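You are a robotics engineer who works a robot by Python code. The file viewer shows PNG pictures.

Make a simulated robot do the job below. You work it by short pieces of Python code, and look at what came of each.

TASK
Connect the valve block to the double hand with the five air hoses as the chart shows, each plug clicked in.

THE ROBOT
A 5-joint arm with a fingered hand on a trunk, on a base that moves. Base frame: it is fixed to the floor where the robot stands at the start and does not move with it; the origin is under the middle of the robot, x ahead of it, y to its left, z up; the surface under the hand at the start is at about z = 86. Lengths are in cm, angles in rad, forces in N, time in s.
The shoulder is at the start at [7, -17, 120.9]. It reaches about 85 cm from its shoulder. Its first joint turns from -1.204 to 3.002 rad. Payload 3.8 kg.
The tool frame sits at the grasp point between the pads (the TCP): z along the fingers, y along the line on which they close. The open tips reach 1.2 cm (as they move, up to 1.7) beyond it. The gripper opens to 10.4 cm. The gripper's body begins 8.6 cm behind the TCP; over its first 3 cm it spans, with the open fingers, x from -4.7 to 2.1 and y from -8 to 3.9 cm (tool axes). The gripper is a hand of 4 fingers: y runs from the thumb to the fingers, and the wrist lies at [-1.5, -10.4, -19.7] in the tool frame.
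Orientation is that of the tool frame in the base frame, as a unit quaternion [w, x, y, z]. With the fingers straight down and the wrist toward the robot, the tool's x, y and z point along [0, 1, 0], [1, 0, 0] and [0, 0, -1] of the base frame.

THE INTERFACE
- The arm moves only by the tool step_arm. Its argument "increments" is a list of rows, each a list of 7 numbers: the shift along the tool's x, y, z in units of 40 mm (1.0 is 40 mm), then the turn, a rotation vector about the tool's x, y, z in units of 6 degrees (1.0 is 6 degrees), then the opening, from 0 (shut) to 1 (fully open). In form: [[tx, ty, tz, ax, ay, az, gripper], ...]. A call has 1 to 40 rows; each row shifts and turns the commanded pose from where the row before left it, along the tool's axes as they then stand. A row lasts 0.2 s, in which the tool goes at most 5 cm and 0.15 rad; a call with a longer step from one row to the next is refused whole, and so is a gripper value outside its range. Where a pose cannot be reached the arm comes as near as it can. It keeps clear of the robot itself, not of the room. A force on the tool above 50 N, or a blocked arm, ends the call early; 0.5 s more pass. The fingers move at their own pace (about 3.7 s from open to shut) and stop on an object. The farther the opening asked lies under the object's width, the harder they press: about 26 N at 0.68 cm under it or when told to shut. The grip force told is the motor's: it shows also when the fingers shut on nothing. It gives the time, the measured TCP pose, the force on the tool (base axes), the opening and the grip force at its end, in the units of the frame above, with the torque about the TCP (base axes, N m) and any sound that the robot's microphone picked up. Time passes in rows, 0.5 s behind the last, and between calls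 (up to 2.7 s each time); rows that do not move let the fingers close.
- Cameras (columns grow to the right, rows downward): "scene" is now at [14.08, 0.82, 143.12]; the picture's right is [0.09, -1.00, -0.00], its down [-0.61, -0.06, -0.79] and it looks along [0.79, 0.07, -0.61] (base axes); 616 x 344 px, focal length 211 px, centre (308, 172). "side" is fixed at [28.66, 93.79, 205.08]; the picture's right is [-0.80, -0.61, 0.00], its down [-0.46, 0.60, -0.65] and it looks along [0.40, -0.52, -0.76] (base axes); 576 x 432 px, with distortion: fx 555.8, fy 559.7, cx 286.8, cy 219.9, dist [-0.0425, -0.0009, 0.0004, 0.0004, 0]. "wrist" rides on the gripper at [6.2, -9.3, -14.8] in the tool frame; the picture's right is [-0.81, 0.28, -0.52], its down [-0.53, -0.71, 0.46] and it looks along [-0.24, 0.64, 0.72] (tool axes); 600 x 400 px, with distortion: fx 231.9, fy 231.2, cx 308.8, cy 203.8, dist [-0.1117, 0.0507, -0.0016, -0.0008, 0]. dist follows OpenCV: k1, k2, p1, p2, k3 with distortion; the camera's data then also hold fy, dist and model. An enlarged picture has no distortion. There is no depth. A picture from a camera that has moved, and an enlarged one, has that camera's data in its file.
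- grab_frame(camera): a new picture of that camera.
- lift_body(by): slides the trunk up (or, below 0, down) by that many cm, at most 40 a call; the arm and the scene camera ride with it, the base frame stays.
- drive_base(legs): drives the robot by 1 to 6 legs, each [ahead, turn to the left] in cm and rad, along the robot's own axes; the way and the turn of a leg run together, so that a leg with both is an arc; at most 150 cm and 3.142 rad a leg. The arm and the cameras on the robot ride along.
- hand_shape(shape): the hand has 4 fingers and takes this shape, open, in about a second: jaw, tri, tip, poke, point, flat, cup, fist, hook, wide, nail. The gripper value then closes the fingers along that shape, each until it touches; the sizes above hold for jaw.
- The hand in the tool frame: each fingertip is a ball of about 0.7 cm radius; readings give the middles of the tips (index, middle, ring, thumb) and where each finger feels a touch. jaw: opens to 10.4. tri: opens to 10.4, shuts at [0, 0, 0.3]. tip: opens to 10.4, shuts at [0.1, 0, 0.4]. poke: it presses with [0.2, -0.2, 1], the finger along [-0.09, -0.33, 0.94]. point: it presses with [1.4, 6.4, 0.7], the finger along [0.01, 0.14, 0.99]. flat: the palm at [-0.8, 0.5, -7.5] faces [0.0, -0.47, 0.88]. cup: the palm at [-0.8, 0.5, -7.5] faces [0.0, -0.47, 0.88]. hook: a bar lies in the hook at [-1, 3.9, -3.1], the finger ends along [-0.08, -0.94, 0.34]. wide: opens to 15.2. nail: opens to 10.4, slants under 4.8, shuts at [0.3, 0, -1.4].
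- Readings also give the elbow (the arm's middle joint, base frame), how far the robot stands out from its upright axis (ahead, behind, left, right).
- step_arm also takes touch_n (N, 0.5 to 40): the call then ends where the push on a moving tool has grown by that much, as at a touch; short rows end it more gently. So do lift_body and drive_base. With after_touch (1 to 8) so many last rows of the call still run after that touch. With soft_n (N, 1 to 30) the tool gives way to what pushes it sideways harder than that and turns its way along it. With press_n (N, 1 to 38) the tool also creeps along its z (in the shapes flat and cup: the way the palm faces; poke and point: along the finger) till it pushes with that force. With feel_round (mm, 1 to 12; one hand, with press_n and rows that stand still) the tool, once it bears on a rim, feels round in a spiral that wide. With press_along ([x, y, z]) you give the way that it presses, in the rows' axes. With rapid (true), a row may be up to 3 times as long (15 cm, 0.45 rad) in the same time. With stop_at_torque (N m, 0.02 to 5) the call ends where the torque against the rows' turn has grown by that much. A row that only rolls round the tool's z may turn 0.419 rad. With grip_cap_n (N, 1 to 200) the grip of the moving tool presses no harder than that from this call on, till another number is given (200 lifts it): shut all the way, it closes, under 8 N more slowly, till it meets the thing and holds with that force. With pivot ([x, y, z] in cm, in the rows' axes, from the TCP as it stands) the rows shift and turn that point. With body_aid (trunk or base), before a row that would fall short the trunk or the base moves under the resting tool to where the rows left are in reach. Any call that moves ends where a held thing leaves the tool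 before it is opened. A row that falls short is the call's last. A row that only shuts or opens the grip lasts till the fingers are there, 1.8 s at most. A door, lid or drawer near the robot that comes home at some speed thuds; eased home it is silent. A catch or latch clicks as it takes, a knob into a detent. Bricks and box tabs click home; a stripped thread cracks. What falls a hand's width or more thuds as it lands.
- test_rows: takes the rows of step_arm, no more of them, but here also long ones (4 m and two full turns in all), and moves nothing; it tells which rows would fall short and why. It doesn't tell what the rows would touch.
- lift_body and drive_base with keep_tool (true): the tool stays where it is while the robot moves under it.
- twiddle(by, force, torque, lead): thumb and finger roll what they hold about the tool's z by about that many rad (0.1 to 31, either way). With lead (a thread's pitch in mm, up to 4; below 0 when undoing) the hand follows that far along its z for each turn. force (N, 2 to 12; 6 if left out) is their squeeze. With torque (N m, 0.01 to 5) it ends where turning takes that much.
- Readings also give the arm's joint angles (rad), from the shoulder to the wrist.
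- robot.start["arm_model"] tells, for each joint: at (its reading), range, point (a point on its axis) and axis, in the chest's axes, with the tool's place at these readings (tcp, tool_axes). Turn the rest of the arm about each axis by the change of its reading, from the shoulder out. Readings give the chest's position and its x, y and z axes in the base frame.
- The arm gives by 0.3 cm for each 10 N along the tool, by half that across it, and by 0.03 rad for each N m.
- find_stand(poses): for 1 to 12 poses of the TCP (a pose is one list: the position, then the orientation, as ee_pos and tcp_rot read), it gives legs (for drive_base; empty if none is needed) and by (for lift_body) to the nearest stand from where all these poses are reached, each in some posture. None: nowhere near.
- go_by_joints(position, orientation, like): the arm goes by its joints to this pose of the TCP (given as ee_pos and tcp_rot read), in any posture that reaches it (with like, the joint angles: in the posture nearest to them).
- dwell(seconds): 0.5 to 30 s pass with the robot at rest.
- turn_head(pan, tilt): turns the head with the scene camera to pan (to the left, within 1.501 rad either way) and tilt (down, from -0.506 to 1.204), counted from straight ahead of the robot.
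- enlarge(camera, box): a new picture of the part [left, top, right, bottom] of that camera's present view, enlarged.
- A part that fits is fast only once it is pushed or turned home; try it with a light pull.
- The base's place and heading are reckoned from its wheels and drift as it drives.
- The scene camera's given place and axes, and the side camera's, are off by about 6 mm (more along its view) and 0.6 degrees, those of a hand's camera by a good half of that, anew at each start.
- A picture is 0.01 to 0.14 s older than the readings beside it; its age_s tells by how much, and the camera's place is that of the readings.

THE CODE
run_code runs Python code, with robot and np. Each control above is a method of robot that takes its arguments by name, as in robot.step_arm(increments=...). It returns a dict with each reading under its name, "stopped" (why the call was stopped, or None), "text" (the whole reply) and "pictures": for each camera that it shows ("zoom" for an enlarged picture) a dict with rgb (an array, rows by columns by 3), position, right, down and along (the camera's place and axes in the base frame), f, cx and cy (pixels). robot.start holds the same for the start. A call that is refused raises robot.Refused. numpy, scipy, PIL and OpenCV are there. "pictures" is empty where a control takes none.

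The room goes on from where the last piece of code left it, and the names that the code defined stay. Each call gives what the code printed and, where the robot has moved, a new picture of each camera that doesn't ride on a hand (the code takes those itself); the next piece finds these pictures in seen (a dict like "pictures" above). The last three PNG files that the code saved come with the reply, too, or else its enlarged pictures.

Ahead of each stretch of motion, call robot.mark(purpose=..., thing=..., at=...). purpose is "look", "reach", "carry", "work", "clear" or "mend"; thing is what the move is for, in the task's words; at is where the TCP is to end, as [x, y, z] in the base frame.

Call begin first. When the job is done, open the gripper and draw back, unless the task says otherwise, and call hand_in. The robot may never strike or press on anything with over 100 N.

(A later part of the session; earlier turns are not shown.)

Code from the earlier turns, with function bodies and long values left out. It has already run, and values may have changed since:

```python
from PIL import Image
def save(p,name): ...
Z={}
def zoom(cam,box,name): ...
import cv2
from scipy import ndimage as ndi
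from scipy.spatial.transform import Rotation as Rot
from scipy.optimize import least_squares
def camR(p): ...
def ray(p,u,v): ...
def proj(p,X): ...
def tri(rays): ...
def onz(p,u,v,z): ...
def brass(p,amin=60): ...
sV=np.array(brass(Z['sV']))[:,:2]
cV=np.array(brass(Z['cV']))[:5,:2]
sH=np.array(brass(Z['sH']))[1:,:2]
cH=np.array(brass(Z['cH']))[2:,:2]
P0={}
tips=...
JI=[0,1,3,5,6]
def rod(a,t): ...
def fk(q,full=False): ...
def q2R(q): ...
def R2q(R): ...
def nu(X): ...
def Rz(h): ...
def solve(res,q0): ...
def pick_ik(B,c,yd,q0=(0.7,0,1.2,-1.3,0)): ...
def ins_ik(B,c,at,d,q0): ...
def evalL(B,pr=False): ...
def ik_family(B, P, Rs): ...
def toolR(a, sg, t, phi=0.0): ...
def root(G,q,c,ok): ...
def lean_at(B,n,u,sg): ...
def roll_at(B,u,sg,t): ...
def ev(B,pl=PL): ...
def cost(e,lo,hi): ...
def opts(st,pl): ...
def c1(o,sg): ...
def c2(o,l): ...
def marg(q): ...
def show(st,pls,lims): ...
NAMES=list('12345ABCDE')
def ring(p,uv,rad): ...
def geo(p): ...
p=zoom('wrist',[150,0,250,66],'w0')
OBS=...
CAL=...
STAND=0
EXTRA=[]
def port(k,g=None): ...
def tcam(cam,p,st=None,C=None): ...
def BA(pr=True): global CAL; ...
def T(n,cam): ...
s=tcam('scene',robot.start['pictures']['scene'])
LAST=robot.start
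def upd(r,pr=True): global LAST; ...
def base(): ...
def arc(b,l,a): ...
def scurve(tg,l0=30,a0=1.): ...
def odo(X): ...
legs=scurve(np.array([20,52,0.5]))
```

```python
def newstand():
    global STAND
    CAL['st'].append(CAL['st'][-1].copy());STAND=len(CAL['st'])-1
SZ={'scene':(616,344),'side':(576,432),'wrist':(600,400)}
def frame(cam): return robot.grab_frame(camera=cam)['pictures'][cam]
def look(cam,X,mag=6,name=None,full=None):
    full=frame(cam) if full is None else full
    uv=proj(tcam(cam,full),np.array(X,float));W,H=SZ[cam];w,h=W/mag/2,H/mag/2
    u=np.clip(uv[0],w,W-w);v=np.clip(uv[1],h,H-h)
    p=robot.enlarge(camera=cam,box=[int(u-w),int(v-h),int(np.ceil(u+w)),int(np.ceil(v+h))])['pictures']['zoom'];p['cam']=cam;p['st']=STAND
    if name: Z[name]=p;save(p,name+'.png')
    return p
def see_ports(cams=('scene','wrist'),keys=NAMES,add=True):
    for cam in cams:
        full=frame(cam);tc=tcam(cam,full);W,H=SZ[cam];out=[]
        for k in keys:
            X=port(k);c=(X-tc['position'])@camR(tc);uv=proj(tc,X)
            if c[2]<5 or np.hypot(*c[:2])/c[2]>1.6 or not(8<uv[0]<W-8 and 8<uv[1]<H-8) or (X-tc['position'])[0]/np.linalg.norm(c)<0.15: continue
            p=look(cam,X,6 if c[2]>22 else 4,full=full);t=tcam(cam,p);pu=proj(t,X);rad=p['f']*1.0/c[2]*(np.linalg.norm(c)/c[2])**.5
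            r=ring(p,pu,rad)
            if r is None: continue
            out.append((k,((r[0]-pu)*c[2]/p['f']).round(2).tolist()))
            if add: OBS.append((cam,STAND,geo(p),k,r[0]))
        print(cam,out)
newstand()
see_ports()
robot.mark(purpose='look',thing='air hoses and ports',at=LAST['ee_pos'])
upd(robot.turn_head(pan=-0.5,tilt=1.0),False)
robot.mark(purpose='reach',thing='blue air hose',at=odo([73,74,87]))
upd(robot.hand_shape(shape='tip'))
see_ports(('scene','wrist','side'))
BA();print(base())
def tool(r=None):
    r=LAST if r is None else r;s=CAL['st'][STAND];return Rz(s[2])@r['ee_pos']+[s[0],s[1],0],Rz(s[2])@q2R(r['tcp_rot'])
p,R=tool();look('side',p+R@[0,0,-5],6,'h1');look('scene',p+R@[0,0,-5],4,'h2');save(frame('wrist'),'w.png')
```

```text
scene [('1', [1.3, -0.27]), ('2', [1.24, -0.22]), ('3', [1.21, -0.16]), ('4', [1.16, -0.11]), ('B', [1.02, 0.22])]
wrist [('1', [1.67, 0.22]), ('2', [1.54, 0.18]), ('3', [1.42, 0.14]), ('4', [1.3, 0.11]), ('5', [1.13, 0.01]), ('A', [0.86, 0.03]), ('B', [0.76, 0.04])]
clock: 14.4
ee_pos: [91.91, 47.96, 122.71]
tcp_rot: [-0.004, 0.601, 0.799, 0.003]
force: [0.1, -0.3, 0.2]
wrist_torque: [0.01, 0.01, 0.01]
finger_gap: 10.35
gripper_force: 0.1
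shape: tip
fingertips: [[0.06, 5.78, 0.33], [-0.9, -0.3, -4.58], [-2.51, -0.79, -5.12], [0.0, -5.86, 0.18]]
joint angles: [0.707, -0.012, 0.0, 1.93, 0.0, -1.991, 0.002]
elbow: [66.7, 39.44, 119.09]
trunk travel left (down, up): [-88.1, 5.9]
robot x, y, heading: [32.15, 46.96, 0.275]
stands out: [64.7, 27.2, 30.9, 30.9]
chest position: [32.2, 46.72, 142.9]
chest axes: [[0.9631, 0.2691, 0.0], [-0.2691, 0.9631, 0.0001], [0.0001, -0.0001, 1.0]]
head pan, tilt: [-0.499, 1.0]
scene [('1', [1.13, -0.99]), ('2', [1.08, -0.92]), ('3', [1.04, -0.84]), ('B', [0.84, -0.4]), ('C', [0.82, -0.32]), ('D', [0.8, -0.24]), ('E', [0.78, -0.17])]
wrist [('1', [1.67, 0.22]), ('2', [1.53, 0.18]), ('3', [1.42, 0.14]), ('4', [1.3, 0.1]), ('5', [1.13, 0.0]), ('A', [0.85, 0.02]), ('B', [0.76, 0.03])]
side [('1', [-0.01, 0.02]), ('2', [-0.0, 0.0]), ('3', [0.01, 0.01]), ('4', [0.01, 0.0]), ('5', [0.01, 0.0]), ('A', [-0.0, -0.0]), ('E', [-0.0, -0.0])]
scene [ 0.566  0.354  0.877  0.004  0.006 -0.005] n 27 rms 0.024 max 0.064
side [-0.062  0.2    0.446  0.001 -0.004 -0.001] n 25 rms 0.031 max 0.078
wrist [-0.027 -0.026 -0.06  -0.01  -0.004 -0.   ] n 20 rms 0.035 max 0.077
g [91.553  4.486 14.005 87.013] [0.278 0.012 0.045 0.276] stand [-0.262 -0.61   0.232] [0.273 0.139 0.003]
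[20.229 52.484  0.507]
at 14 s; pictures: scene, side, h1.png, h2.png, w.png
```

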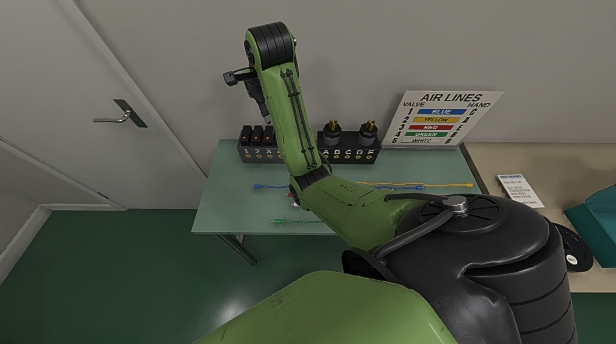

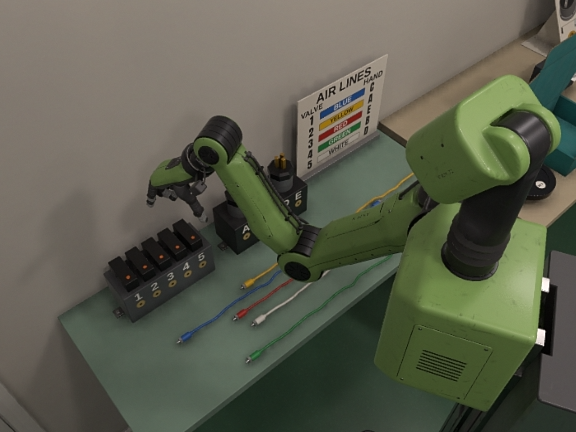

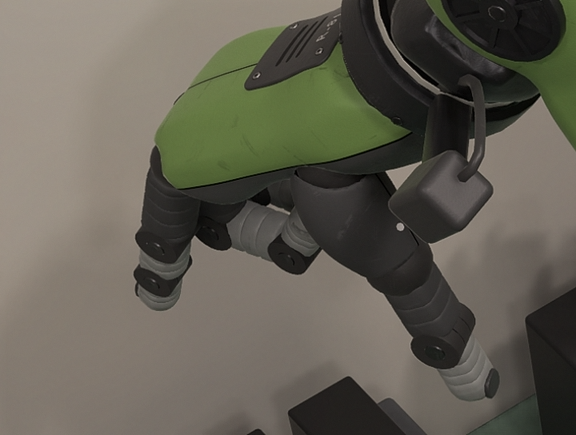

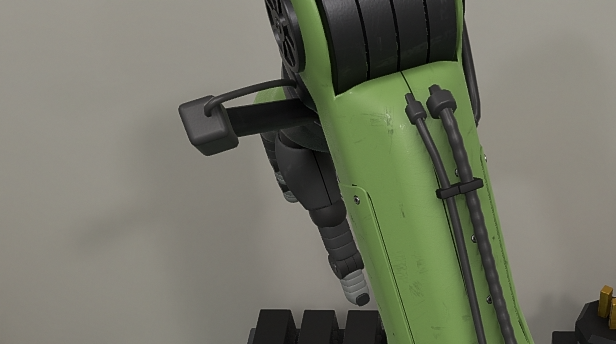

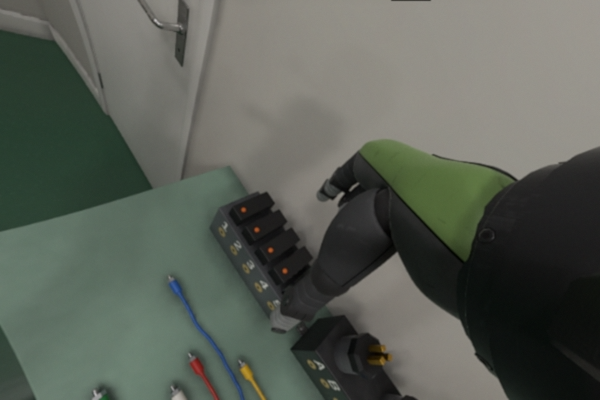

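```python
PR,PLn=0.70,2.2   # body radius, length; plug origin = middle of coloured body
def cscore(im,col,front=False):
    im=ndi.gaussian_filter(np.asarray(im).astype(float),(0.7,0.7,0));R,G,B=im[...,0],im[...,1],im[...,2];S=R+G+B+60
    if col=='white': return R/255*(0.8 if front else 0.35)+(0 if front else 1.5*(R-G)/S)
    return {'blue':(B-R)/S,'red':(R-G)/S,'yellow':(R-B)/S,'green':(G-R)/S}[col]
def unit(v): v=np.array(v,float);return v/np.linalg.norm(v)
def edges(c,a,o,r=None,L=None):
    r=PR if r is None else r;L=PLn if L is None else L
    v=o-c;e1=v-(v@a)*a;d=np.linalg.norm(e1);e1/=d;e2=np.cross(a,e1);th=np.arccos(r/d);P=[];Nn=[];K=[]
    for sg in(1,-1):
        n=np.cos(th)*e1+sg*np.sin(th)*e2
        for s in np.linspace(-.4,.4,12): P.append(c+a*s*L+r*n);Nn.append(n);K.append(0)
    for t in np.linspace(-1.0,1.0,11): P.append(c+a*L/2+(r-.04)*(np.cos(t)*e1+np.sin(t)*e2));Nn.append(a);K.append(1)
    for t in (-1.15,-1.0,1.0,1.15): P.append(c-a*L/2+(r-.04)*(np.sign(v@a+L/2)*np.cos(t)*e1+np.sin(t)*e2));Nn.append(-a);K.append(2)
    return np.array(P),np.array(Nn),np.array(K)
def fingers_occ():
    p,R=tool();f=np.array(LAST['fingertips']);o=[]
    for tip,root,r1 in((f[0],[0.8,4.2,-4.5],1.0),(f[3],[0.3,-3.6,-6],1.4)):
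        for w in np.linspace(0,1,12): o.append((*(p+R@(tip*(1-w)+w*np.array(root))),0.8+(r1-.8)*w**.5))
    return np.array(o)
def fitplug(views,col,c,a,prior=None,occ=None,dims=False,rng=(0.6,0.3,0.15,0.1)):
    c=np.array(c,float);a=unit(a);r,L=PR,PLn
    tc=[tcam(p['cam'],p,p['st']) for p in views];sc=[(cscore(p['rgb'],col),cscore(p['rgb'],col,True)) for p in views]
    for R_ in rng:
        M=[]
        for t,(s0,s1) in zip(tc,sc):
            P,Nn,K=edges(c,a,t['position'],r,L);uv=proj(t,P);n=proj(t,P+.05*Nn)-uv;n/=np.linalg.norm(n,axis=1)[:,None]
            ax=unit(proj(t,c+a)-proj(t,c-a));pp=np.array([-ax[1],ax[0]]);n[K==0]=np.sign(n[K==0]@pp)[:,None]*pp
            k=t['f']/((c-t['position'])@t['along']);ds=np.arange(-R_*k-1.5,R_*k+1.5,.25);idx=[];tg=[]
            for i in range(len(P)):
                if occ is not None:
                    d=unit(t['position']-P[i]);w=occ[:,:3]-P[i];al=w@d
                    if ((np.linalg.norm(w-al[:,None]*d,axis=1)<occ[:,3])&((al>-.3)|(col=='white'))).any(): continue
                xy=uv[i]+ds[:,None]*n[i]-.5
                if xy.min()<0 or xy[:,0].max()>s0.shape[1]-1 or xy[:,1].max()>s0.shape[0]-1: continue
                v=ndi.map_coordinates(s1 if K[i]==1 else s0,xy.T[::-1],order=1);g=-ndi.gaussian_filter1d(v,3,order=1,mode='nearest');j=g.argmax()
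                if g[j]<0.004 or j<3 or j>len(ds)-4: continue
                idx.append(i);tg.append(uv[i]+ds[j]*n[i])
            M.append((np.array(idx,int),np.array(tg).reshape(-1,2),n[idx],k))
        b1=unit(np.cross(a,[0,0,1]));b2=np.cross(a,b1)
        def res(x,parts=False):
            cc=c+x[:3];aa=unit(a+x[3]*b1+x[4]*b2);o=[]
            for t,(idx,tg,n,k) in zip(tc,M):
                P=edges(cc,aa,t['position'],r+x[5],L+x[6])[0];e=((proj(t,P)[idx]-tg)*n).sum(1)/k
                o.append(e if parts else e/{'wrist':.025,'scene':.06,'side':.06}[t['cam']])
            if parts: return o
            o.append([(r+x[5]-PR)/(1 if dims else .002),(L+x[6]-PLn)/(1 if dims else .002)]);o.append(x[:5]/[1,1,1,.5,.5])
            if prior: o.append(prior(cc,aa))
            return np.concatenate(o)
        x=least_squares(res,np.zeros(7),loss='soft_l1' if R_>.2 else 'cauchy',f_scale=1.5).x;pe=res(x,True)
        c=c+x[:3];a=unit(a+x[3]*b1+x[4]*b2);r+=x[5];L+=x[6]
    print(col,'c',c,'a',a,'r,L %.3f %.3f'%(r,L),[(t['cam'],len(e),round(float(np.median(np.abs(e))),3) if len(e) else None) for t,e in zip(tc,pe)])
    return c,a
def overlay(views,c,a,name='ov.png',half=3.6,extra=(),size=500):
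    out=[]
    for p in views:
        t=tcam(p['cam'],p,p['st']);k=t['f']/((c-t['position'])@t['along']);u0=proj(t,c+a*.6);s=size/(2*half*k)
        Mx=np.array([[s,0,size/2-s*(u0[0]-.5)],[0,s,size/2-s*(u0[1]-.5)]]);im=cv2.warpAffine(np.asarray(p['rgb']).astype('uint8'),Mx,(size,size),flags=cv2.INTER_CUBIC)
        im=(255*(im/255.)**.8).astype('uint8')
        f=lambda X:np.atleast_2d((proj(t,X)-u0)*s+size/2).round().astype(int)
        for q in f(edges(c,a,t['position'])[0]): cv2.circle(im,tuple(map(int,q)),1,(255,0,255),-1)
        for q in f(np.array([c+a*1.7,c+a*2.65,c-a*1.7])): cv2.circle(im,tuple(map(int,q)),2,(0,255,255),-1)
        for X in extra: cv2.drawMarker(im,tuple(map(int,f(X)[0])),(255,60,60),cv2.MARKER_CROSS,8)
        out.append(im)
    im=np.hstack(out)
    if name: Image.fromarray(im).save(name)
    return im
PLUG={};flat=lambda c,a:[(c[2]-CAL['g'][3])/.1,a[2]/.005]
ims=[]
for col in ['blue','yellow','red','green','white']:
    c0=CAL['pts']['p_'+col+'_rear']+[0,1.7,0]
    vs=[look(cam,c0) for cam in (('wrist','scene','side') if col in('blue','green') else ('wrist','side'))]
    PLUG[col]=fitplug(vs,col,c0,[0,1,0],flat,dims=True)
    if col in('blue','green'): ims.append(overlay(vs,*PLUG[col],None))
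Image.fromarray(np.vstack(ims)).save('ov.png')
```

```text
blue c [73.359 74.165 86.77 ] a [ 0.003  1.    -0.001] r,L 0.732 2.335 [('wrist', 39, 0.003), ('scene', 39, 0.013), ('side', 39, 0.002)]
yellow c [75.694 53.462 86.8  ] a [0.02 1.   0.  ] r,L 0.744 2.343 [('wrist', 39, 0.005), ('side', 39, 0.01)]
red c [69.752 60.289 86.74 ] a [-0.001  1.     0.   ] r,L 0.727 2.330 [('wrist', 39, 0.003), ('side', 39, 0.005)]
green c [58.902 64.702 86.753] a [-0.002  1.    -0.001] r,L 0.710 2.343 [('wrist', 16, 0.007), ('scene', 39, 0.023), ('side', 39, 0.012)]
white c [65.637 57.838 86.751] a [0.007 1.    0.001] r,L 0.747 2.266 [('wrist', 21, 0.007), ('side', 39, 0.005)]
at 14 s; pictures: ov.png
```

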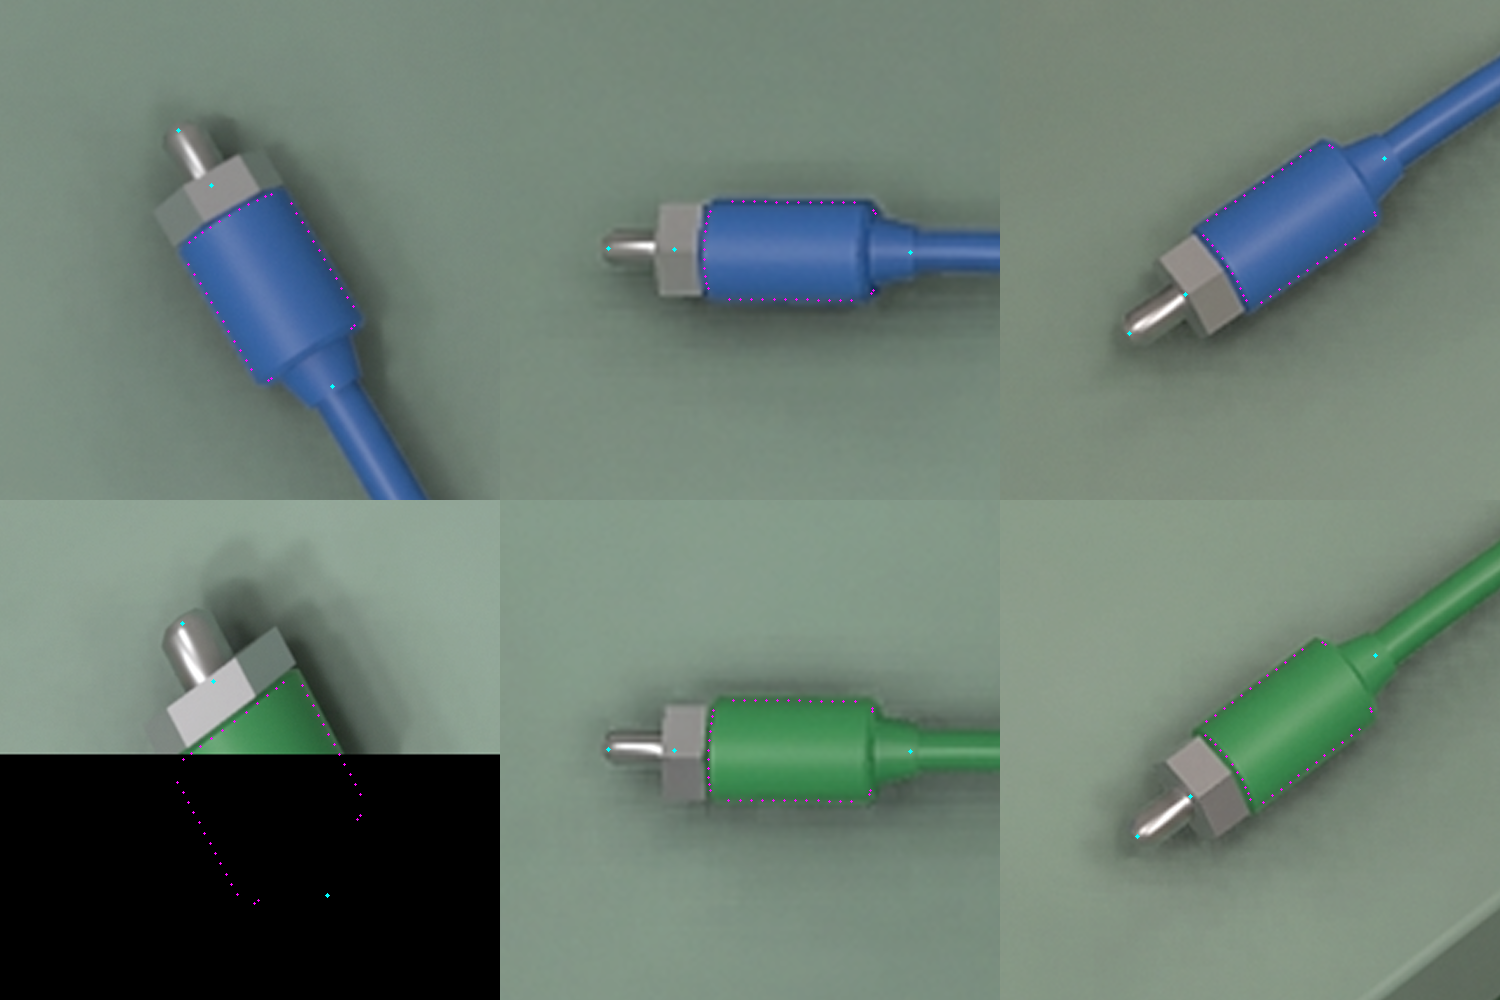

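```python
PR,PLn=0.725,2.33; HEX,TIP=1.78,2.78
import io,contextlib
def quiet(f,*a,**k):
    with contextlib.redirect_stdout(io.StringIO()): return f(*a,**k)
def addplug(views,col,key,c,a,occ=None):
    for p in views:
        c1,_=quiet(fitplug,[p],col,c,a,lambda cc,aa:[(cc[2]-c[2])/.05,aa[2]/.005],occ)
        OBS.append((p['cam'],p['st'],geo(p),key,proj(tcam(p['cam'],p,p['st']),c1)))
OBS[:]=[o for o in OBS if o[3] in NAMES]
for col,cams in (('blue',('wrist','scene','side')),('green',('scene','side')),('red',('wrist','side')),('yellow',('wrist','side'))):
    addplug([look(cam,PLUG[col][0]) for cam in cams],col,'p_'+col,*PLUG[col])
BA()
def chest(r=None):
    r=LAST if r is None else r;s=CAL['st'][STAND]
    return Rz(s[2])@r['chest position']+[s[0],s[1],0],Rz(s[2])@Rot.from_matrix(np.array(r['chest axes']).T).as_matrix()
def qnow(): return np.array(LAST['joint angles'])[JI]
def model(dz=0):
    o,Rc=chest();p,R=fk(qnow());pm,Rm=tool();dp=pm-(o+Rc@p)+[0,0,dz];dR=(Rc@R).T@Rm
    def F(q): p,R=fk(q);return o+Rc@p+dp,Rc@R@dR
    return F
G0=np.array([0.05,0,0.35])
def ikf(F,X,g,vt,vd,q0):
    def res(q): p,R=F(q);return np.r_[p+R@g-X,15*(R@vt-vd)]
    return solve(res,q0)
def rows_of(poses,grip,start=None):
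    p,R=tool() if start is None else start;grip=np.broadcast_to(grip,len(poses));o=[]
    for (p2,R2),g in zip(poses,grip):
        o.append([*(R.T@(p2-p)/4),*(Rot.from_matrix(R.T@R2).as_rotvec()/np.radians(6)),float(g)]);p,R=p2,R2
    return [[float(v) for v in r] for r in o]
from scipy.interpolate import PchipInterpolator,CubicSpline
def dist(A,B,v,w): return max(np.linalg.norm(A[0]-B[0])/v,Rot.from_matrix(A[1].T@B[1]).magnitude()/w)
def path(F,qs,v=3.,w=0.11,nmin=2):
    # smooth way through joint keys; TCP position follows a spline of the keys' positions
    qs=np.array([qnow()]+list(qs));K=[F(q) for q in qs];s=np.r_[0,np.cumsum([dist(a,b,v,w)+1e-3 for a,b in zip(K,K[1:])])]
    Q=PchipInterpolator(s,qs);Pp=PchipInterpolator(s,[k[0] for k in K])
    def at(x):
        q0=Q(x);q,_=solve(lambda q:np.r_[F(q)[0]-Pp(x),0.5*(q-q0)*[.3,.3,.3,1,1]],q0);return F(q)
    ss=np.linspace(0,s[-1],40);D=[at(x) for x in ss];L=np.r_[0,np.cumsum([dist(a,b,v,w) for a,b in zip(D,D[1:])])]
    n=max(nmin,int(np.ceil(L[-1]+2)));sp=np.minimum(1,np.minimum(np.arange(1,n+1),np.arange(n,0,-1))/3.);u=np.cumsum(sp)/sp.sum()
    return [at(np.interp(x*L[-1],L,ss)) for x in u]
def brief(r):
    p,R=tool();s=CAL['st'][STAND]
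    print('t',r.get('clock'),'pinch',p+R@G0,'F',Rz(s[2])@r['force'],'gap',r['finger_gap'],'grip',r['gripper_force'],'stopped',r['stopped'])
    skip=('clock','ee_pos','tcp_rot','force:','wrist_torque','finger_gap','gripper_force','shape','elbow','trunk','robot x','stands','chest','head')
    print('   '+' | '.join(l for l in r['text'].split('\n') if not l.startswith(skip)))
def go(poses,grip,test=True,start=None,**k):
    rows=rows_of(poses,grip,start)
    r=upd(robot.step_arm(increments=rows,**k),False);brief(r);p,R=tool()
    print('   rows',len(rows),'err',p-poses[-1][0],Rot.from_matrix(R@poses[-1][1].T).as_rotvec());return r
def test(poses,grip): print(robot.test_rows(increments=rows_of(poses,grip))['text'])
def pickq(F,c,a,sg,up,back=0.2,q0=None):
    yd=np.cross([0,0,-1.],sg*a);return ikf(F,c-a*back+[0,0,up],G0,np.array([0,1.,0]),unit(yd),qnow() if q0 is None else q0)
F=model();c=CAL['pts']['p_blue'];a=PLUG['blue'][1];print(c)
q,e=pickq(F,c,a,1,3.0);print(q,e)
P=path(F,[q]);print(len(P));test(P,.29)
```

```text
scene [ 0.54   0.307  0.85   0.004  0.006 -0.006] n 24 rms 0.012 max 0.027
side [-0.117  0.025  0.389  0.001 -0.004 -0.003] n 21 rms 0.009 max 0.015
wrist [ 0.002 -0.1   -0.084 -0.008 -0.004 -0.001] n 20 rms 0.028 max 0.076
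g [91.632  4.486 14.003 86.811] [0.282 0.012 0.047 0.284] stand [-0.423 -0.587  0.231] [0.306 0.138 0.003]
[73.368 74.168 86.812]
[ 0.119 -0.115  1.415 -0.705  0.669] 2.1481651923813946e-14
14
every row is in reach
fingertips at the last pose, as now bent (base frame): [[94.6, 54.4, 89.7], [87.9, 52.5, 93.4], [87.0, 50.9, 93.0], [83.2, 57.0, 89.8]]
at 14 s; pictures: scene, side, 119_zoom.png, 121_zoom.png, 123_zoom.png
```

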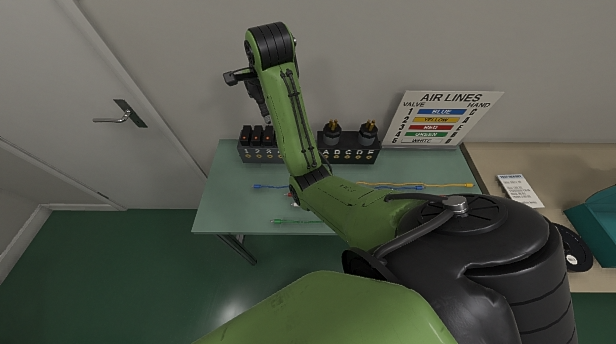

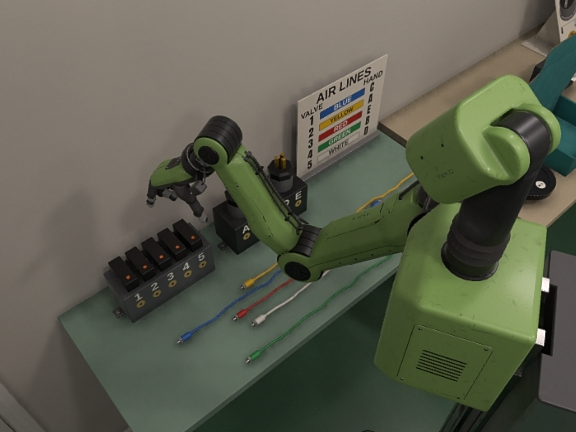

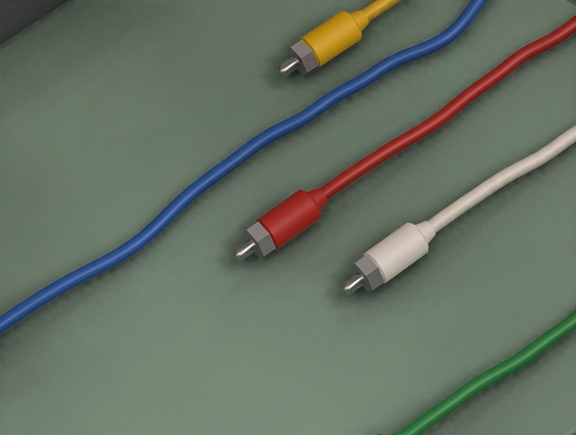

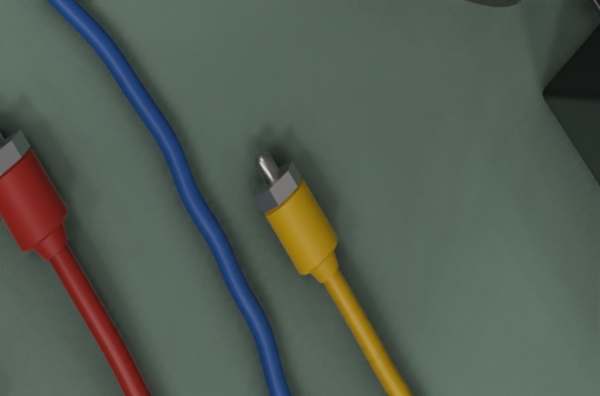

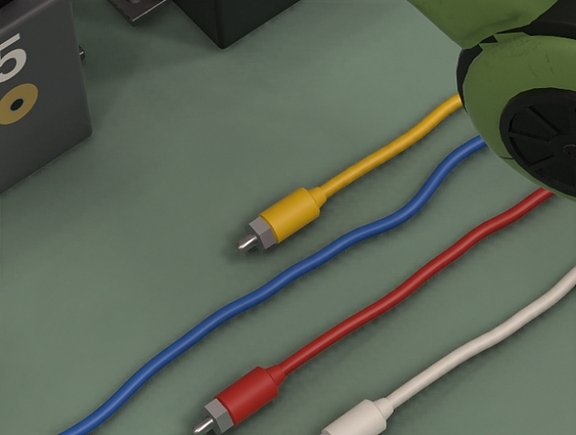

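```python
robot.mark(purpose='reach',thing='blue air hose, valve end plug',at=odo(c))
go(P,.29)
see_ports(('wrist','scene'))
vs=[look('wrist',c,4),look('scene',c),look('side',c)]
c1,a1=fitplug(vs,'blue',c,a,flat,fingers_occ());p,R=tool()
overlay(vs,c1,a1,extra=[p+R@f for f in np.array(LAST['fingertips'])[[0,3]]],half=5);save(frame('wrist'),'w.png')
print(LAST['trunk travel left (down, up)'],LAST['chest position'])
```

```text
t 17.7 pinch [73.426 74.156 89.704] F [-0.87   0.206 -0.7  ] gap 3.12 grip 0.0 stopped None
   fingertips: [[-0.04, 2.27, 0.33], [-0.92, -0.34, -4.62], [-2.51, -0.72, -5.51], [0.01, -2.35, 0.31]] | joint angles: [0.119, -0.119, 0.0, 1.414, 0.0, -0.705, 0.668] | joints allow a turn about the tool's z of: [0.0, 0.0]
   rows 14 err [ 0.059  0.187 -0.109] [ 0.003  0.004 -0.002]
wrist [('1', [0.07, -0.04]), ('2', [0.05, -0.04])]
scene [('1', [-0.02, -0.0]), ('2', [-0.02, 0.0]), ('3', [0.0, 0.01]), ('4', [0.01, -0.0]), ('5', [0.01, 0.0]), ('A', [-0.01, 0.0]), ('B', [-0.01, -0.0]), ('C', [-0.0, 0.0]), ('D', [0.01, 0.01]), ('E', [0.0, -0.0])]
blue c [73.394 74.156 86.793] a [0.016 1.    0.   ] r,L 0.725 2.330 [('wrist', 9, 0.01), ('scene', 0, None), ('side', 28, 0.009)]
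[-88.1, 5.9] [32.21, 46.71, 142.9]
at 18 s; pictures: scene, side, ov.png, w.png
```

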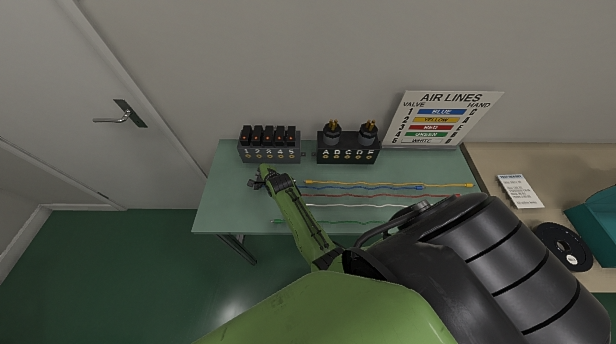

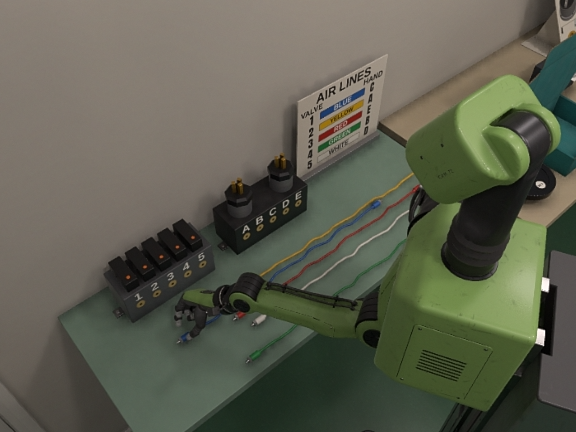

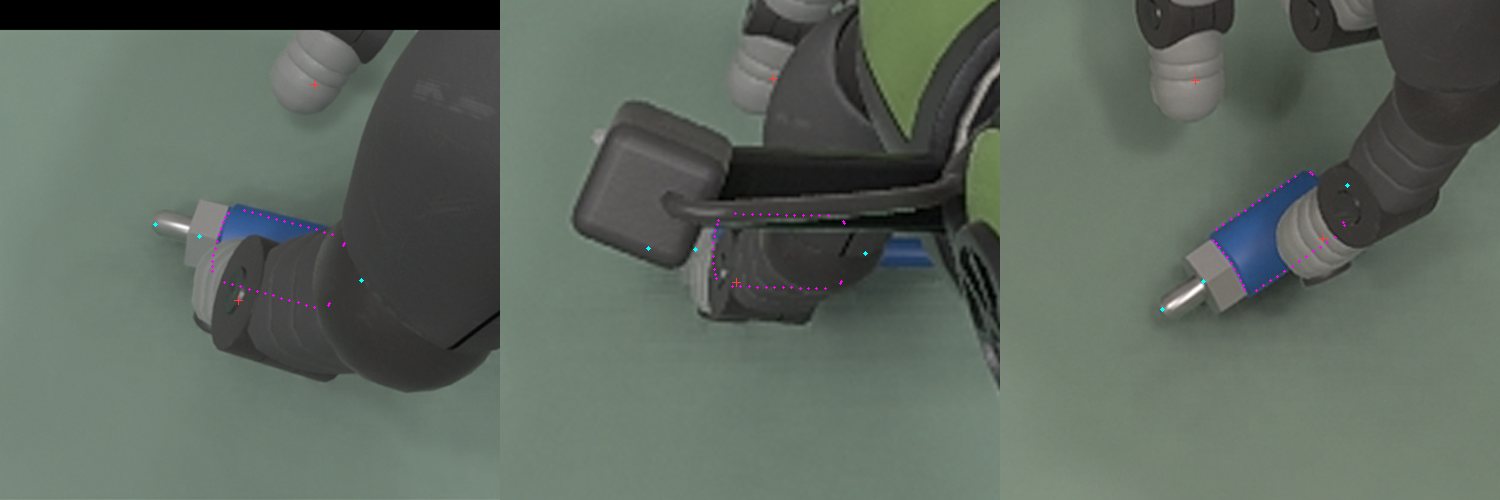

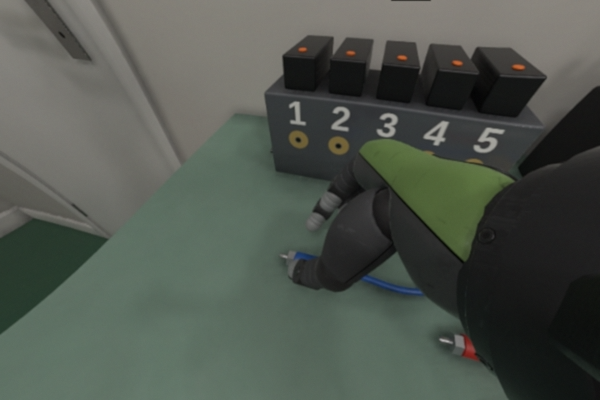

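```python
BA(False);c=CAL['pts']['p_blue'];print(c)
F=model();P=[F(pickq(F,c,a,1,h)[0]) for h in (2.4,1.9,1.4,1.0,0.7,0.5,0.35,0.2,0.1,0,-0.1,-0.2)]
r=go(P,.27,touch_n=2.0)
vs=[look('wrist',c,4),look('side',c)];p,R=tool()
overlay(vs,c,a,extra=[p+R@f for f in np.array(LAST['fingertips'])[[0,3]]],half=5,size=650);
```

```text
[73.371 74.167 86.794]
t 20.7 pinch [73.333 73.975 86.992] F [ 0.435 -0.103  1.9  ] gap 2.82 grip 0.1 stopped stopped in row 12: the force on the tool changed by as much as was asked; the commanded pose now lies on the row's line, as far along as the tool got
   fingertips: [[-0.01, 2.06, 0.41], [-0.92, -0.34, -4.62], [-2.51, -0.72, -5.51], [0.01, -2.13, 0.25]] | touch: [-, -, -, [-0.54, -2.26, 1.21]] | joint angles: [0.131, -0.108, 0.0, 1.307, 0.0, -0.611, 0.668] | joints allow a turn about the tool's z of: [0.0, 0.0] | stopped in row 12: the force on the tool changed by as much as was asked; the commanded pose now lies on the row's line, as far along as the tool got
   rows 12 err [-0.037  0.009  0.398] [-0.001 -0.    -0.002]
at 21 s; pictures: scene, side, ov.png
```

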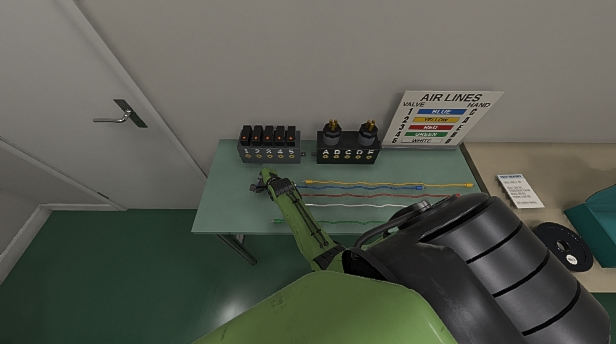

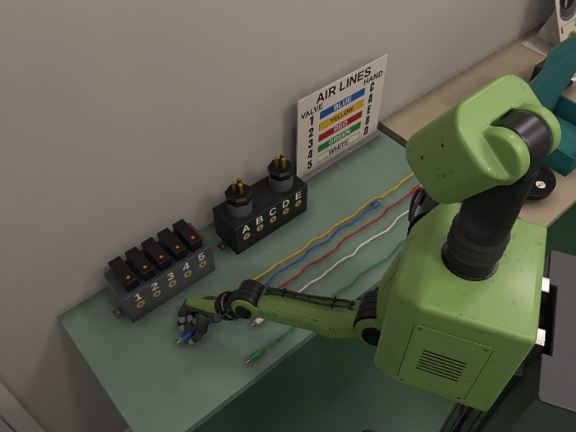

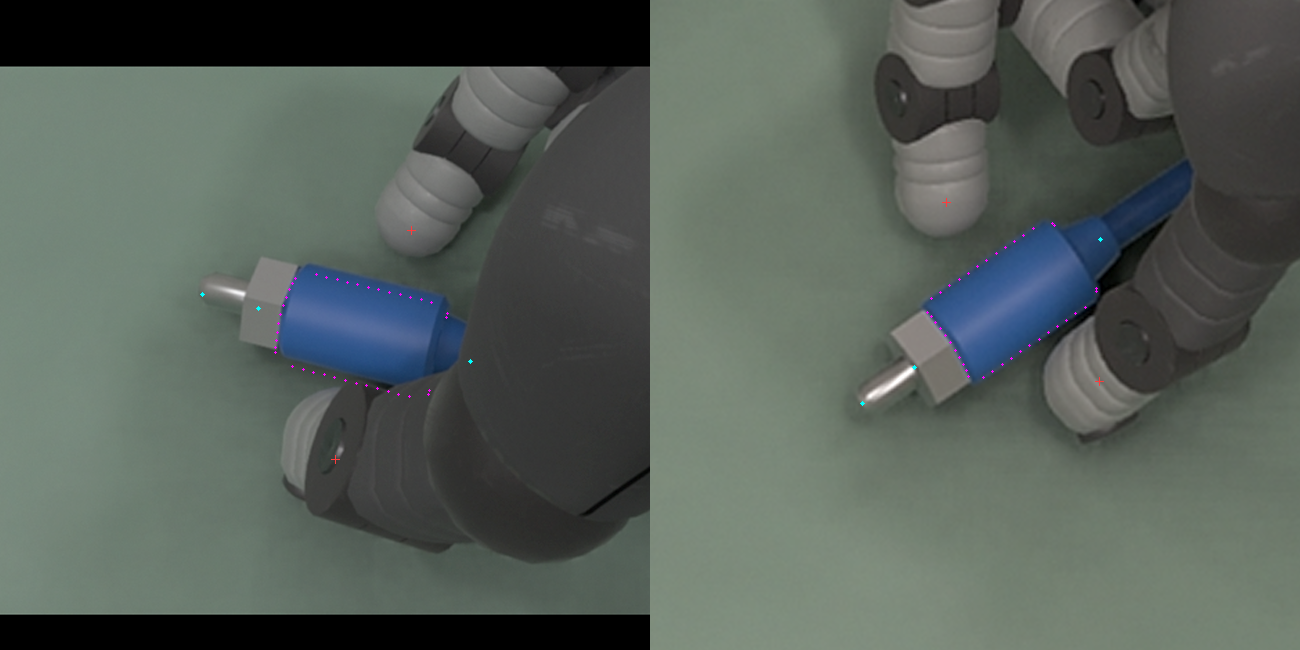

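```python
p,R=tool();ZT=(p+R@[-0.54,-2.26,1.21])[2];print('table',ZT)
EXTRA.append(lambda C:[(C['g'][3]-(ZT+0.74))/.06])
addplug([vs[0]],'blue','p_blue',c,a,fingers_occ());see_ports(('wrist',));BA()
c=CAL['pts']['p_blue'];p,R=tool();print('plug in tool before',R.T@(c-p),R.T@a)
r=go([(p+[0,0,0.03],R)]*2,0.)
vs=[look('wrist',c,4),look('side',c)];p,R=tool()
c1,a1=fitplug(vs,'blue',c,a,None,fingers_occ());print('in tool',R.T@(c1-p),R.T@a1)
overlay(vs,c1,a1,extra=[p+R@f for f in np.array(LAST['fingertips'])[[0,3]]],half=4,size=650);
```

```text
table 85.94831462236453
wrist [('1', [0.07, -0.04]), ('2', [0.05, -0.03]), ('3', [0.03, -0.05]), ('4', [0.0, -0.03])]
scene [ 0.594  0.257  0.849  0.003  0.006 -0.005] n 34 rms 0.013 max 0.033
side [-0.133  0.043  0.441  0.001 -0.004 -0.002] n 21 rms 0.012 max 0.032
wrist [-0.032  0.026 -0.083 -0.009 -0.002 -0.   ] n 27 rms 0.034 max 0.077
g [91.576  4.488 14.004 86.702] [0.12  0.009 0.034 0.058] stand [-0.313 -0.607  0.232] [0.096 0.065 0.001]
plug in tool before [0.05  0.106 0.686] [ 0.843 -0.001  0.538]
t 22.4 pinch [73.298 74.015 86.952] F [-0.407  0.418  0.9  ] gap 0.72 grip 11.2 stopped None
   fingertips: [[0.24, 1.13, 0.39], [-0.91, -0.36, -5.44], [-2.48, -0.62, -6.25], [0.08, -1.11, 0.24]] | touch: [[0.09, 0.76, 0.57], -, -, [-0.01, -0.72, 0.42]] | joint angles: [0.129, -0.108, 0.0, 1.306, 0.0, -0.609, 0.668] | joints allow a turn about the tool's z of: [0.0, 0.0]
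   rows 2 err [-0.005  0.019 -0.07 ] [0. 0. 0.]
blue c [73.454 74.207 86.823] a [-0.09   0.996 -0.013] r,L 0.725 2.330 [('wrist', 16, 0.007), ('side', 21, 0.011)]
in tool [0.143 0.155 0.563] [ 0.832 -0.094  0.546]
at 22 s; pictures: scene, side, ov.png
```

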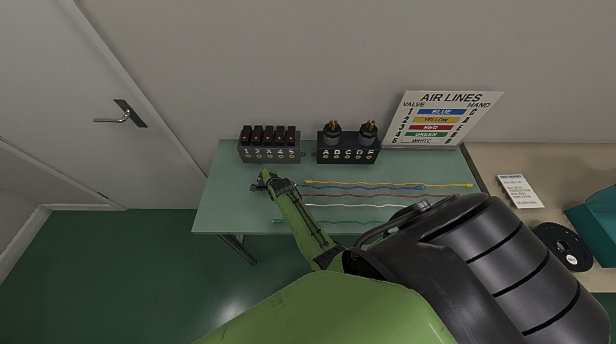

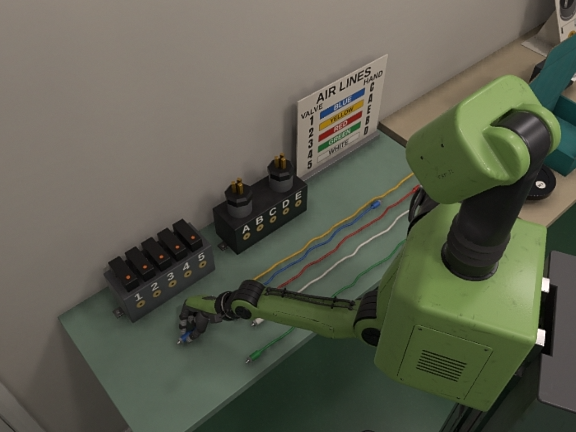

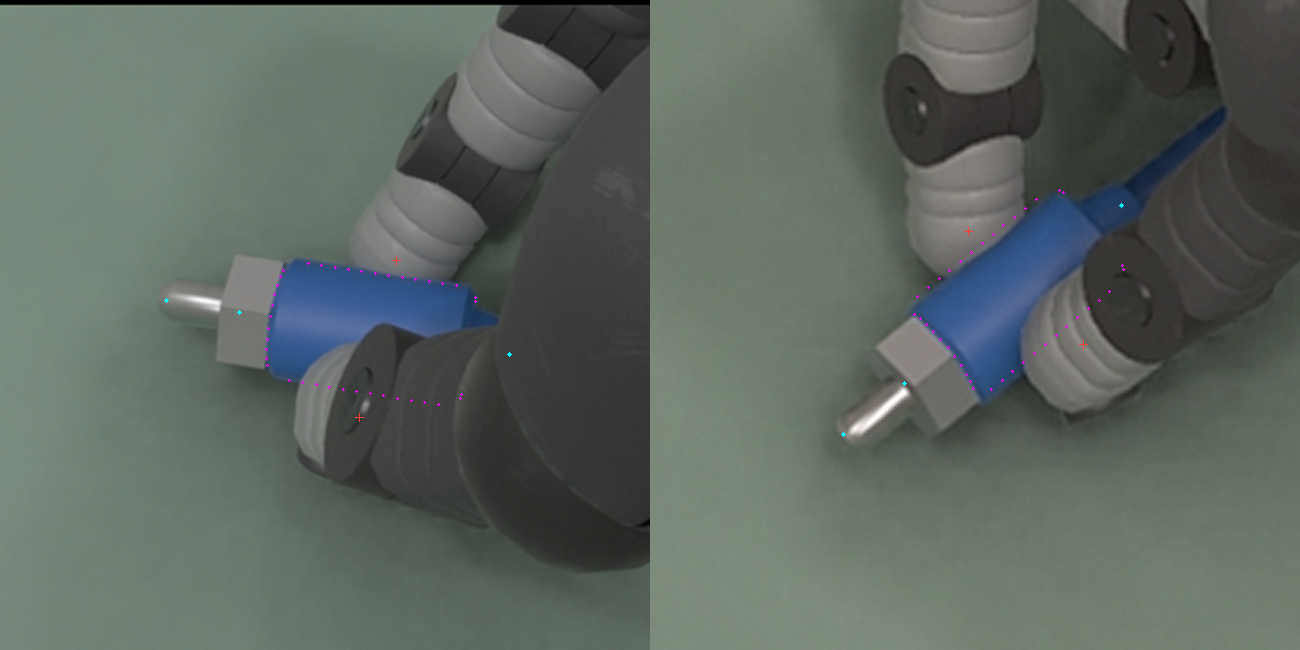

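```python
gc,ga=R.T@(c1-p),R.T@a1
def plugq(F,c,yaw,q0,pitch=0.): 
    q,e=ikf(F,np.array(c,float),gc,ga,np.array([np.cos(yaw)*np.cos(pitch),np.sin(yaw)*np.cos(pitch),np.sin(pitch)]),q0)
    if e>.02: print('IK miss',e,q)
    return q
def keys(F,W):
    q=qnow();o=[]
    for c,y in W: q=plugq(F,c,np.radians(y),q);o.append(q);print(q,'roll %.0f'%np.degrees(np.arcsin(-F(q)[1][2,1])))
    return o
F=model();qs=keys(F,[((73.8,79,90),78),((77,81,91.6),35),(port('1')-[TIP+2,0,0],0)])
P=path(F,qs,v=2.,w=.1);print(len(P));test(P,0)
```

```text
[ 0.391 -0.147  1.168 -1.13   1.144] roll 30
[ 0.461 -0.164  1.088 -1.168  1.986] roll 51
[ 0.372 -0.15   1.15  -0.975  2.625] roll 67
24
every row is in reach
fingertips at the last pose, as now bent (base frame): [[96.4, 57.8, 90.7], [91.8, 55.6, 94.0], [90.2, 56.4, 94.5], [96.7, 58.7, 92.9]]
at 22 s; pictures: scene, side
```

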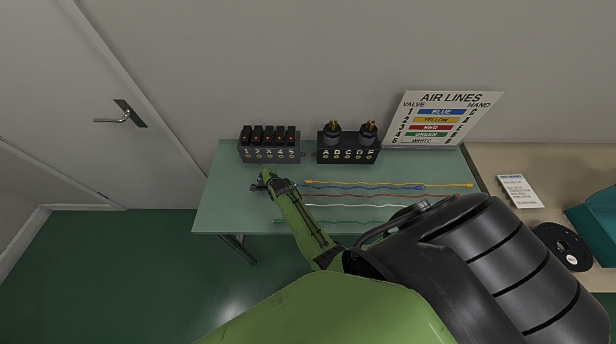

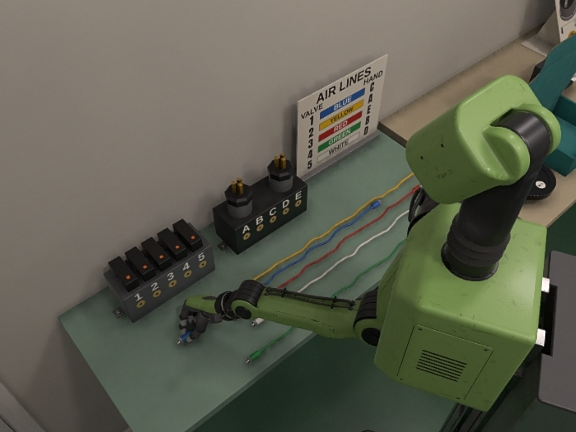

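```python
robot.mark(purpose='carry',thing='blue air hose plug to valve port 1',at=odo(P[-1][0]))
go(P,0.)
def inhand(col,k,cams=('wrist','scene','side'),sp=.25,sa=.12,use=None):
    global gc,ga,VS
    p,R=tool();c0=p+R@gc;a0=R@ga
    VS=[look(cam,c0+a0*1.5,3.5 if cam=='wrist' else 6) for cam in cams]
    c1,a1=fitplug([v for v in VS if use is None or v['cam'] in use],col,c0,a0,lambda c,a:np.r_[(c-c0)/sp,(a-a0)/sa],fingers_occ())
    print('in tool',R.T@(c1-p),R.T@a1,'was',gc,ga,'\n tip-port',c1+a1*TIP-port(k))
    overlay(VS,c1,a1,extra=[port(k)],half=4.5,size=600);return R.T@(c1-p),R.T@a1
see_ports(('wrist',),keys='123')
g2=inhand('blue','1')
```

```text
t 27.7 pinch [80.117 78.232 91.71 ] F [-0.464 -0.212 -0.8  ] gap 0.75 grip 11.2 stopped None
   fingertips: [[0.24, 1.13, 0.39], [-0.95, -0.18, -5.92], [-2.49, -0.44, -6.45], [0.18, -1.22, 0.27]] | touch: [[0.12, 0.74, 0.48], -, -, [0.22, -0.72, 0.32]] | joint angles: [0.372, -0.15, 0.0, 1.15, 0.0, -0.977, 2.621] | joints allow a turn about the tool's z of: [0.0, 0.0]
   rows 24 err [ 0.077 -0.217 -0.074] [-0.    -0.001  0.006]
wrist [('1', [-0.14, -0.09]), ('2', [-0.12, -0.08]), ('3', [-0.11, -0.06])]
blue c [80.467 78.553 91.589] a [ 0.998 -0.004 -0.066] r,L 0.725 2.330 [('wrist', 19, 0.006), ('scene', 10, 0.032), ('side', 14, 0.026)]
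in tool [ 0.155 -0.041  0.828] [ 0.827 -0.028  0.561] was [0.143 0.155 0.563] [ 0.832 -0.094  0.546] 
 tip-port [-1.759  0.042 -0.171]
at 29 s; pictures: scene, side, ov.png
```

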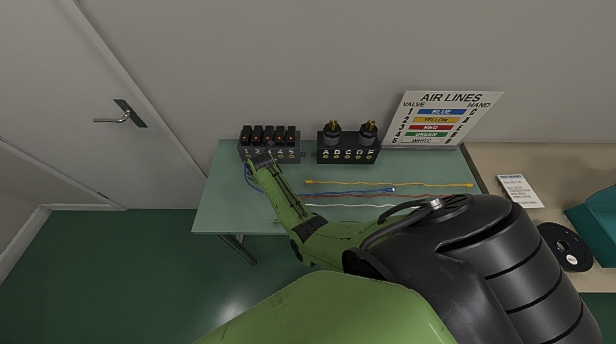

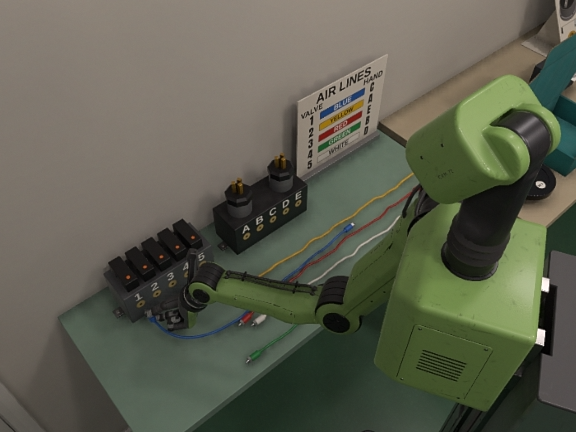

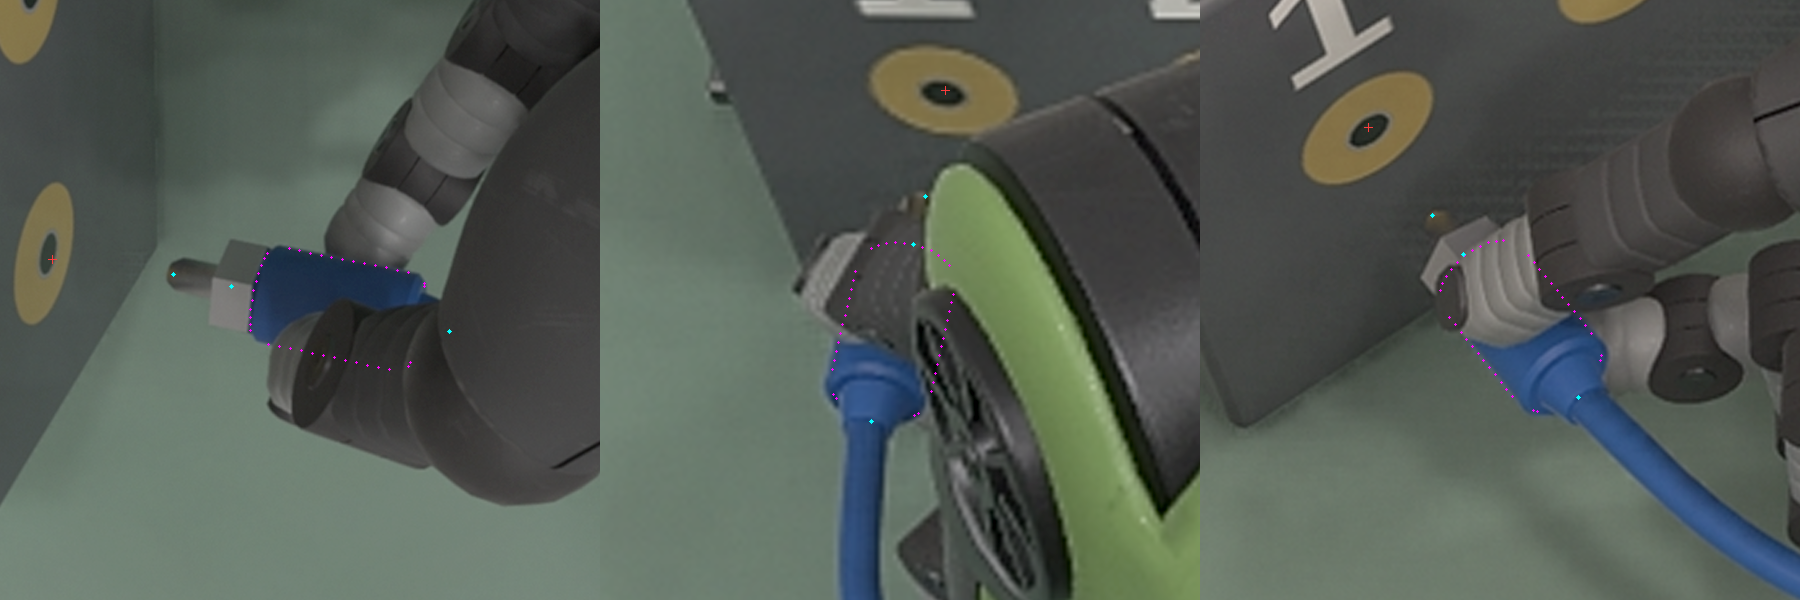

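```python
BA()
gc,ga=inhand('blue','1')
def line(k,ds,off=(0,0)):
    F=model();q=qnow();P=[]
    for d in ds: q=plugq(F,port(k)+[d-TIP,off[0],off[1]],0,q);P.append(F(q))
    return P
def tipat(k): p,R=tool();return p+R@(gc+ga*TIP)-port(k)
print(tipat('1'))
```

```text
scene [ 0.618  0.199  0.821  0.003  0.007 -0.004] n 34 rms 0.014 max 0.034
side [-0.175  0.021  0.372  0.001 -0.004 -0.002] n 21 rms 0.011 max 0.029
wrist [ 0.03   0.008 -0.051 -0.01  -0.002  0.   ] n 30 rms 0.031 max 0.078
g [91.527  4.492 14.024 86.694] [0.063 0.005 0.021 0.056] stand [-0.345 -0.602  0.233] [0.078 0.063 0.001]
blue c [80.319 78.56  91.642] a [ 0.998 -0.002 -0.064] r,L 0.725 2.330 [('wrist', 20, 0.003), ('scene', 11, 0.015), ('side', 15, 0.013)]
in tool [ 0.118 -0.068  0.738] [ 0.826 -0.031  0.562] was [0.143 0.155 0.563] [ 0.832 -0.094  0.546] 
 tip-port [-1.907  0.056 -0.063]
[-1.907  0.056 -0.063]
at 32 s; pictures: ov.png
```

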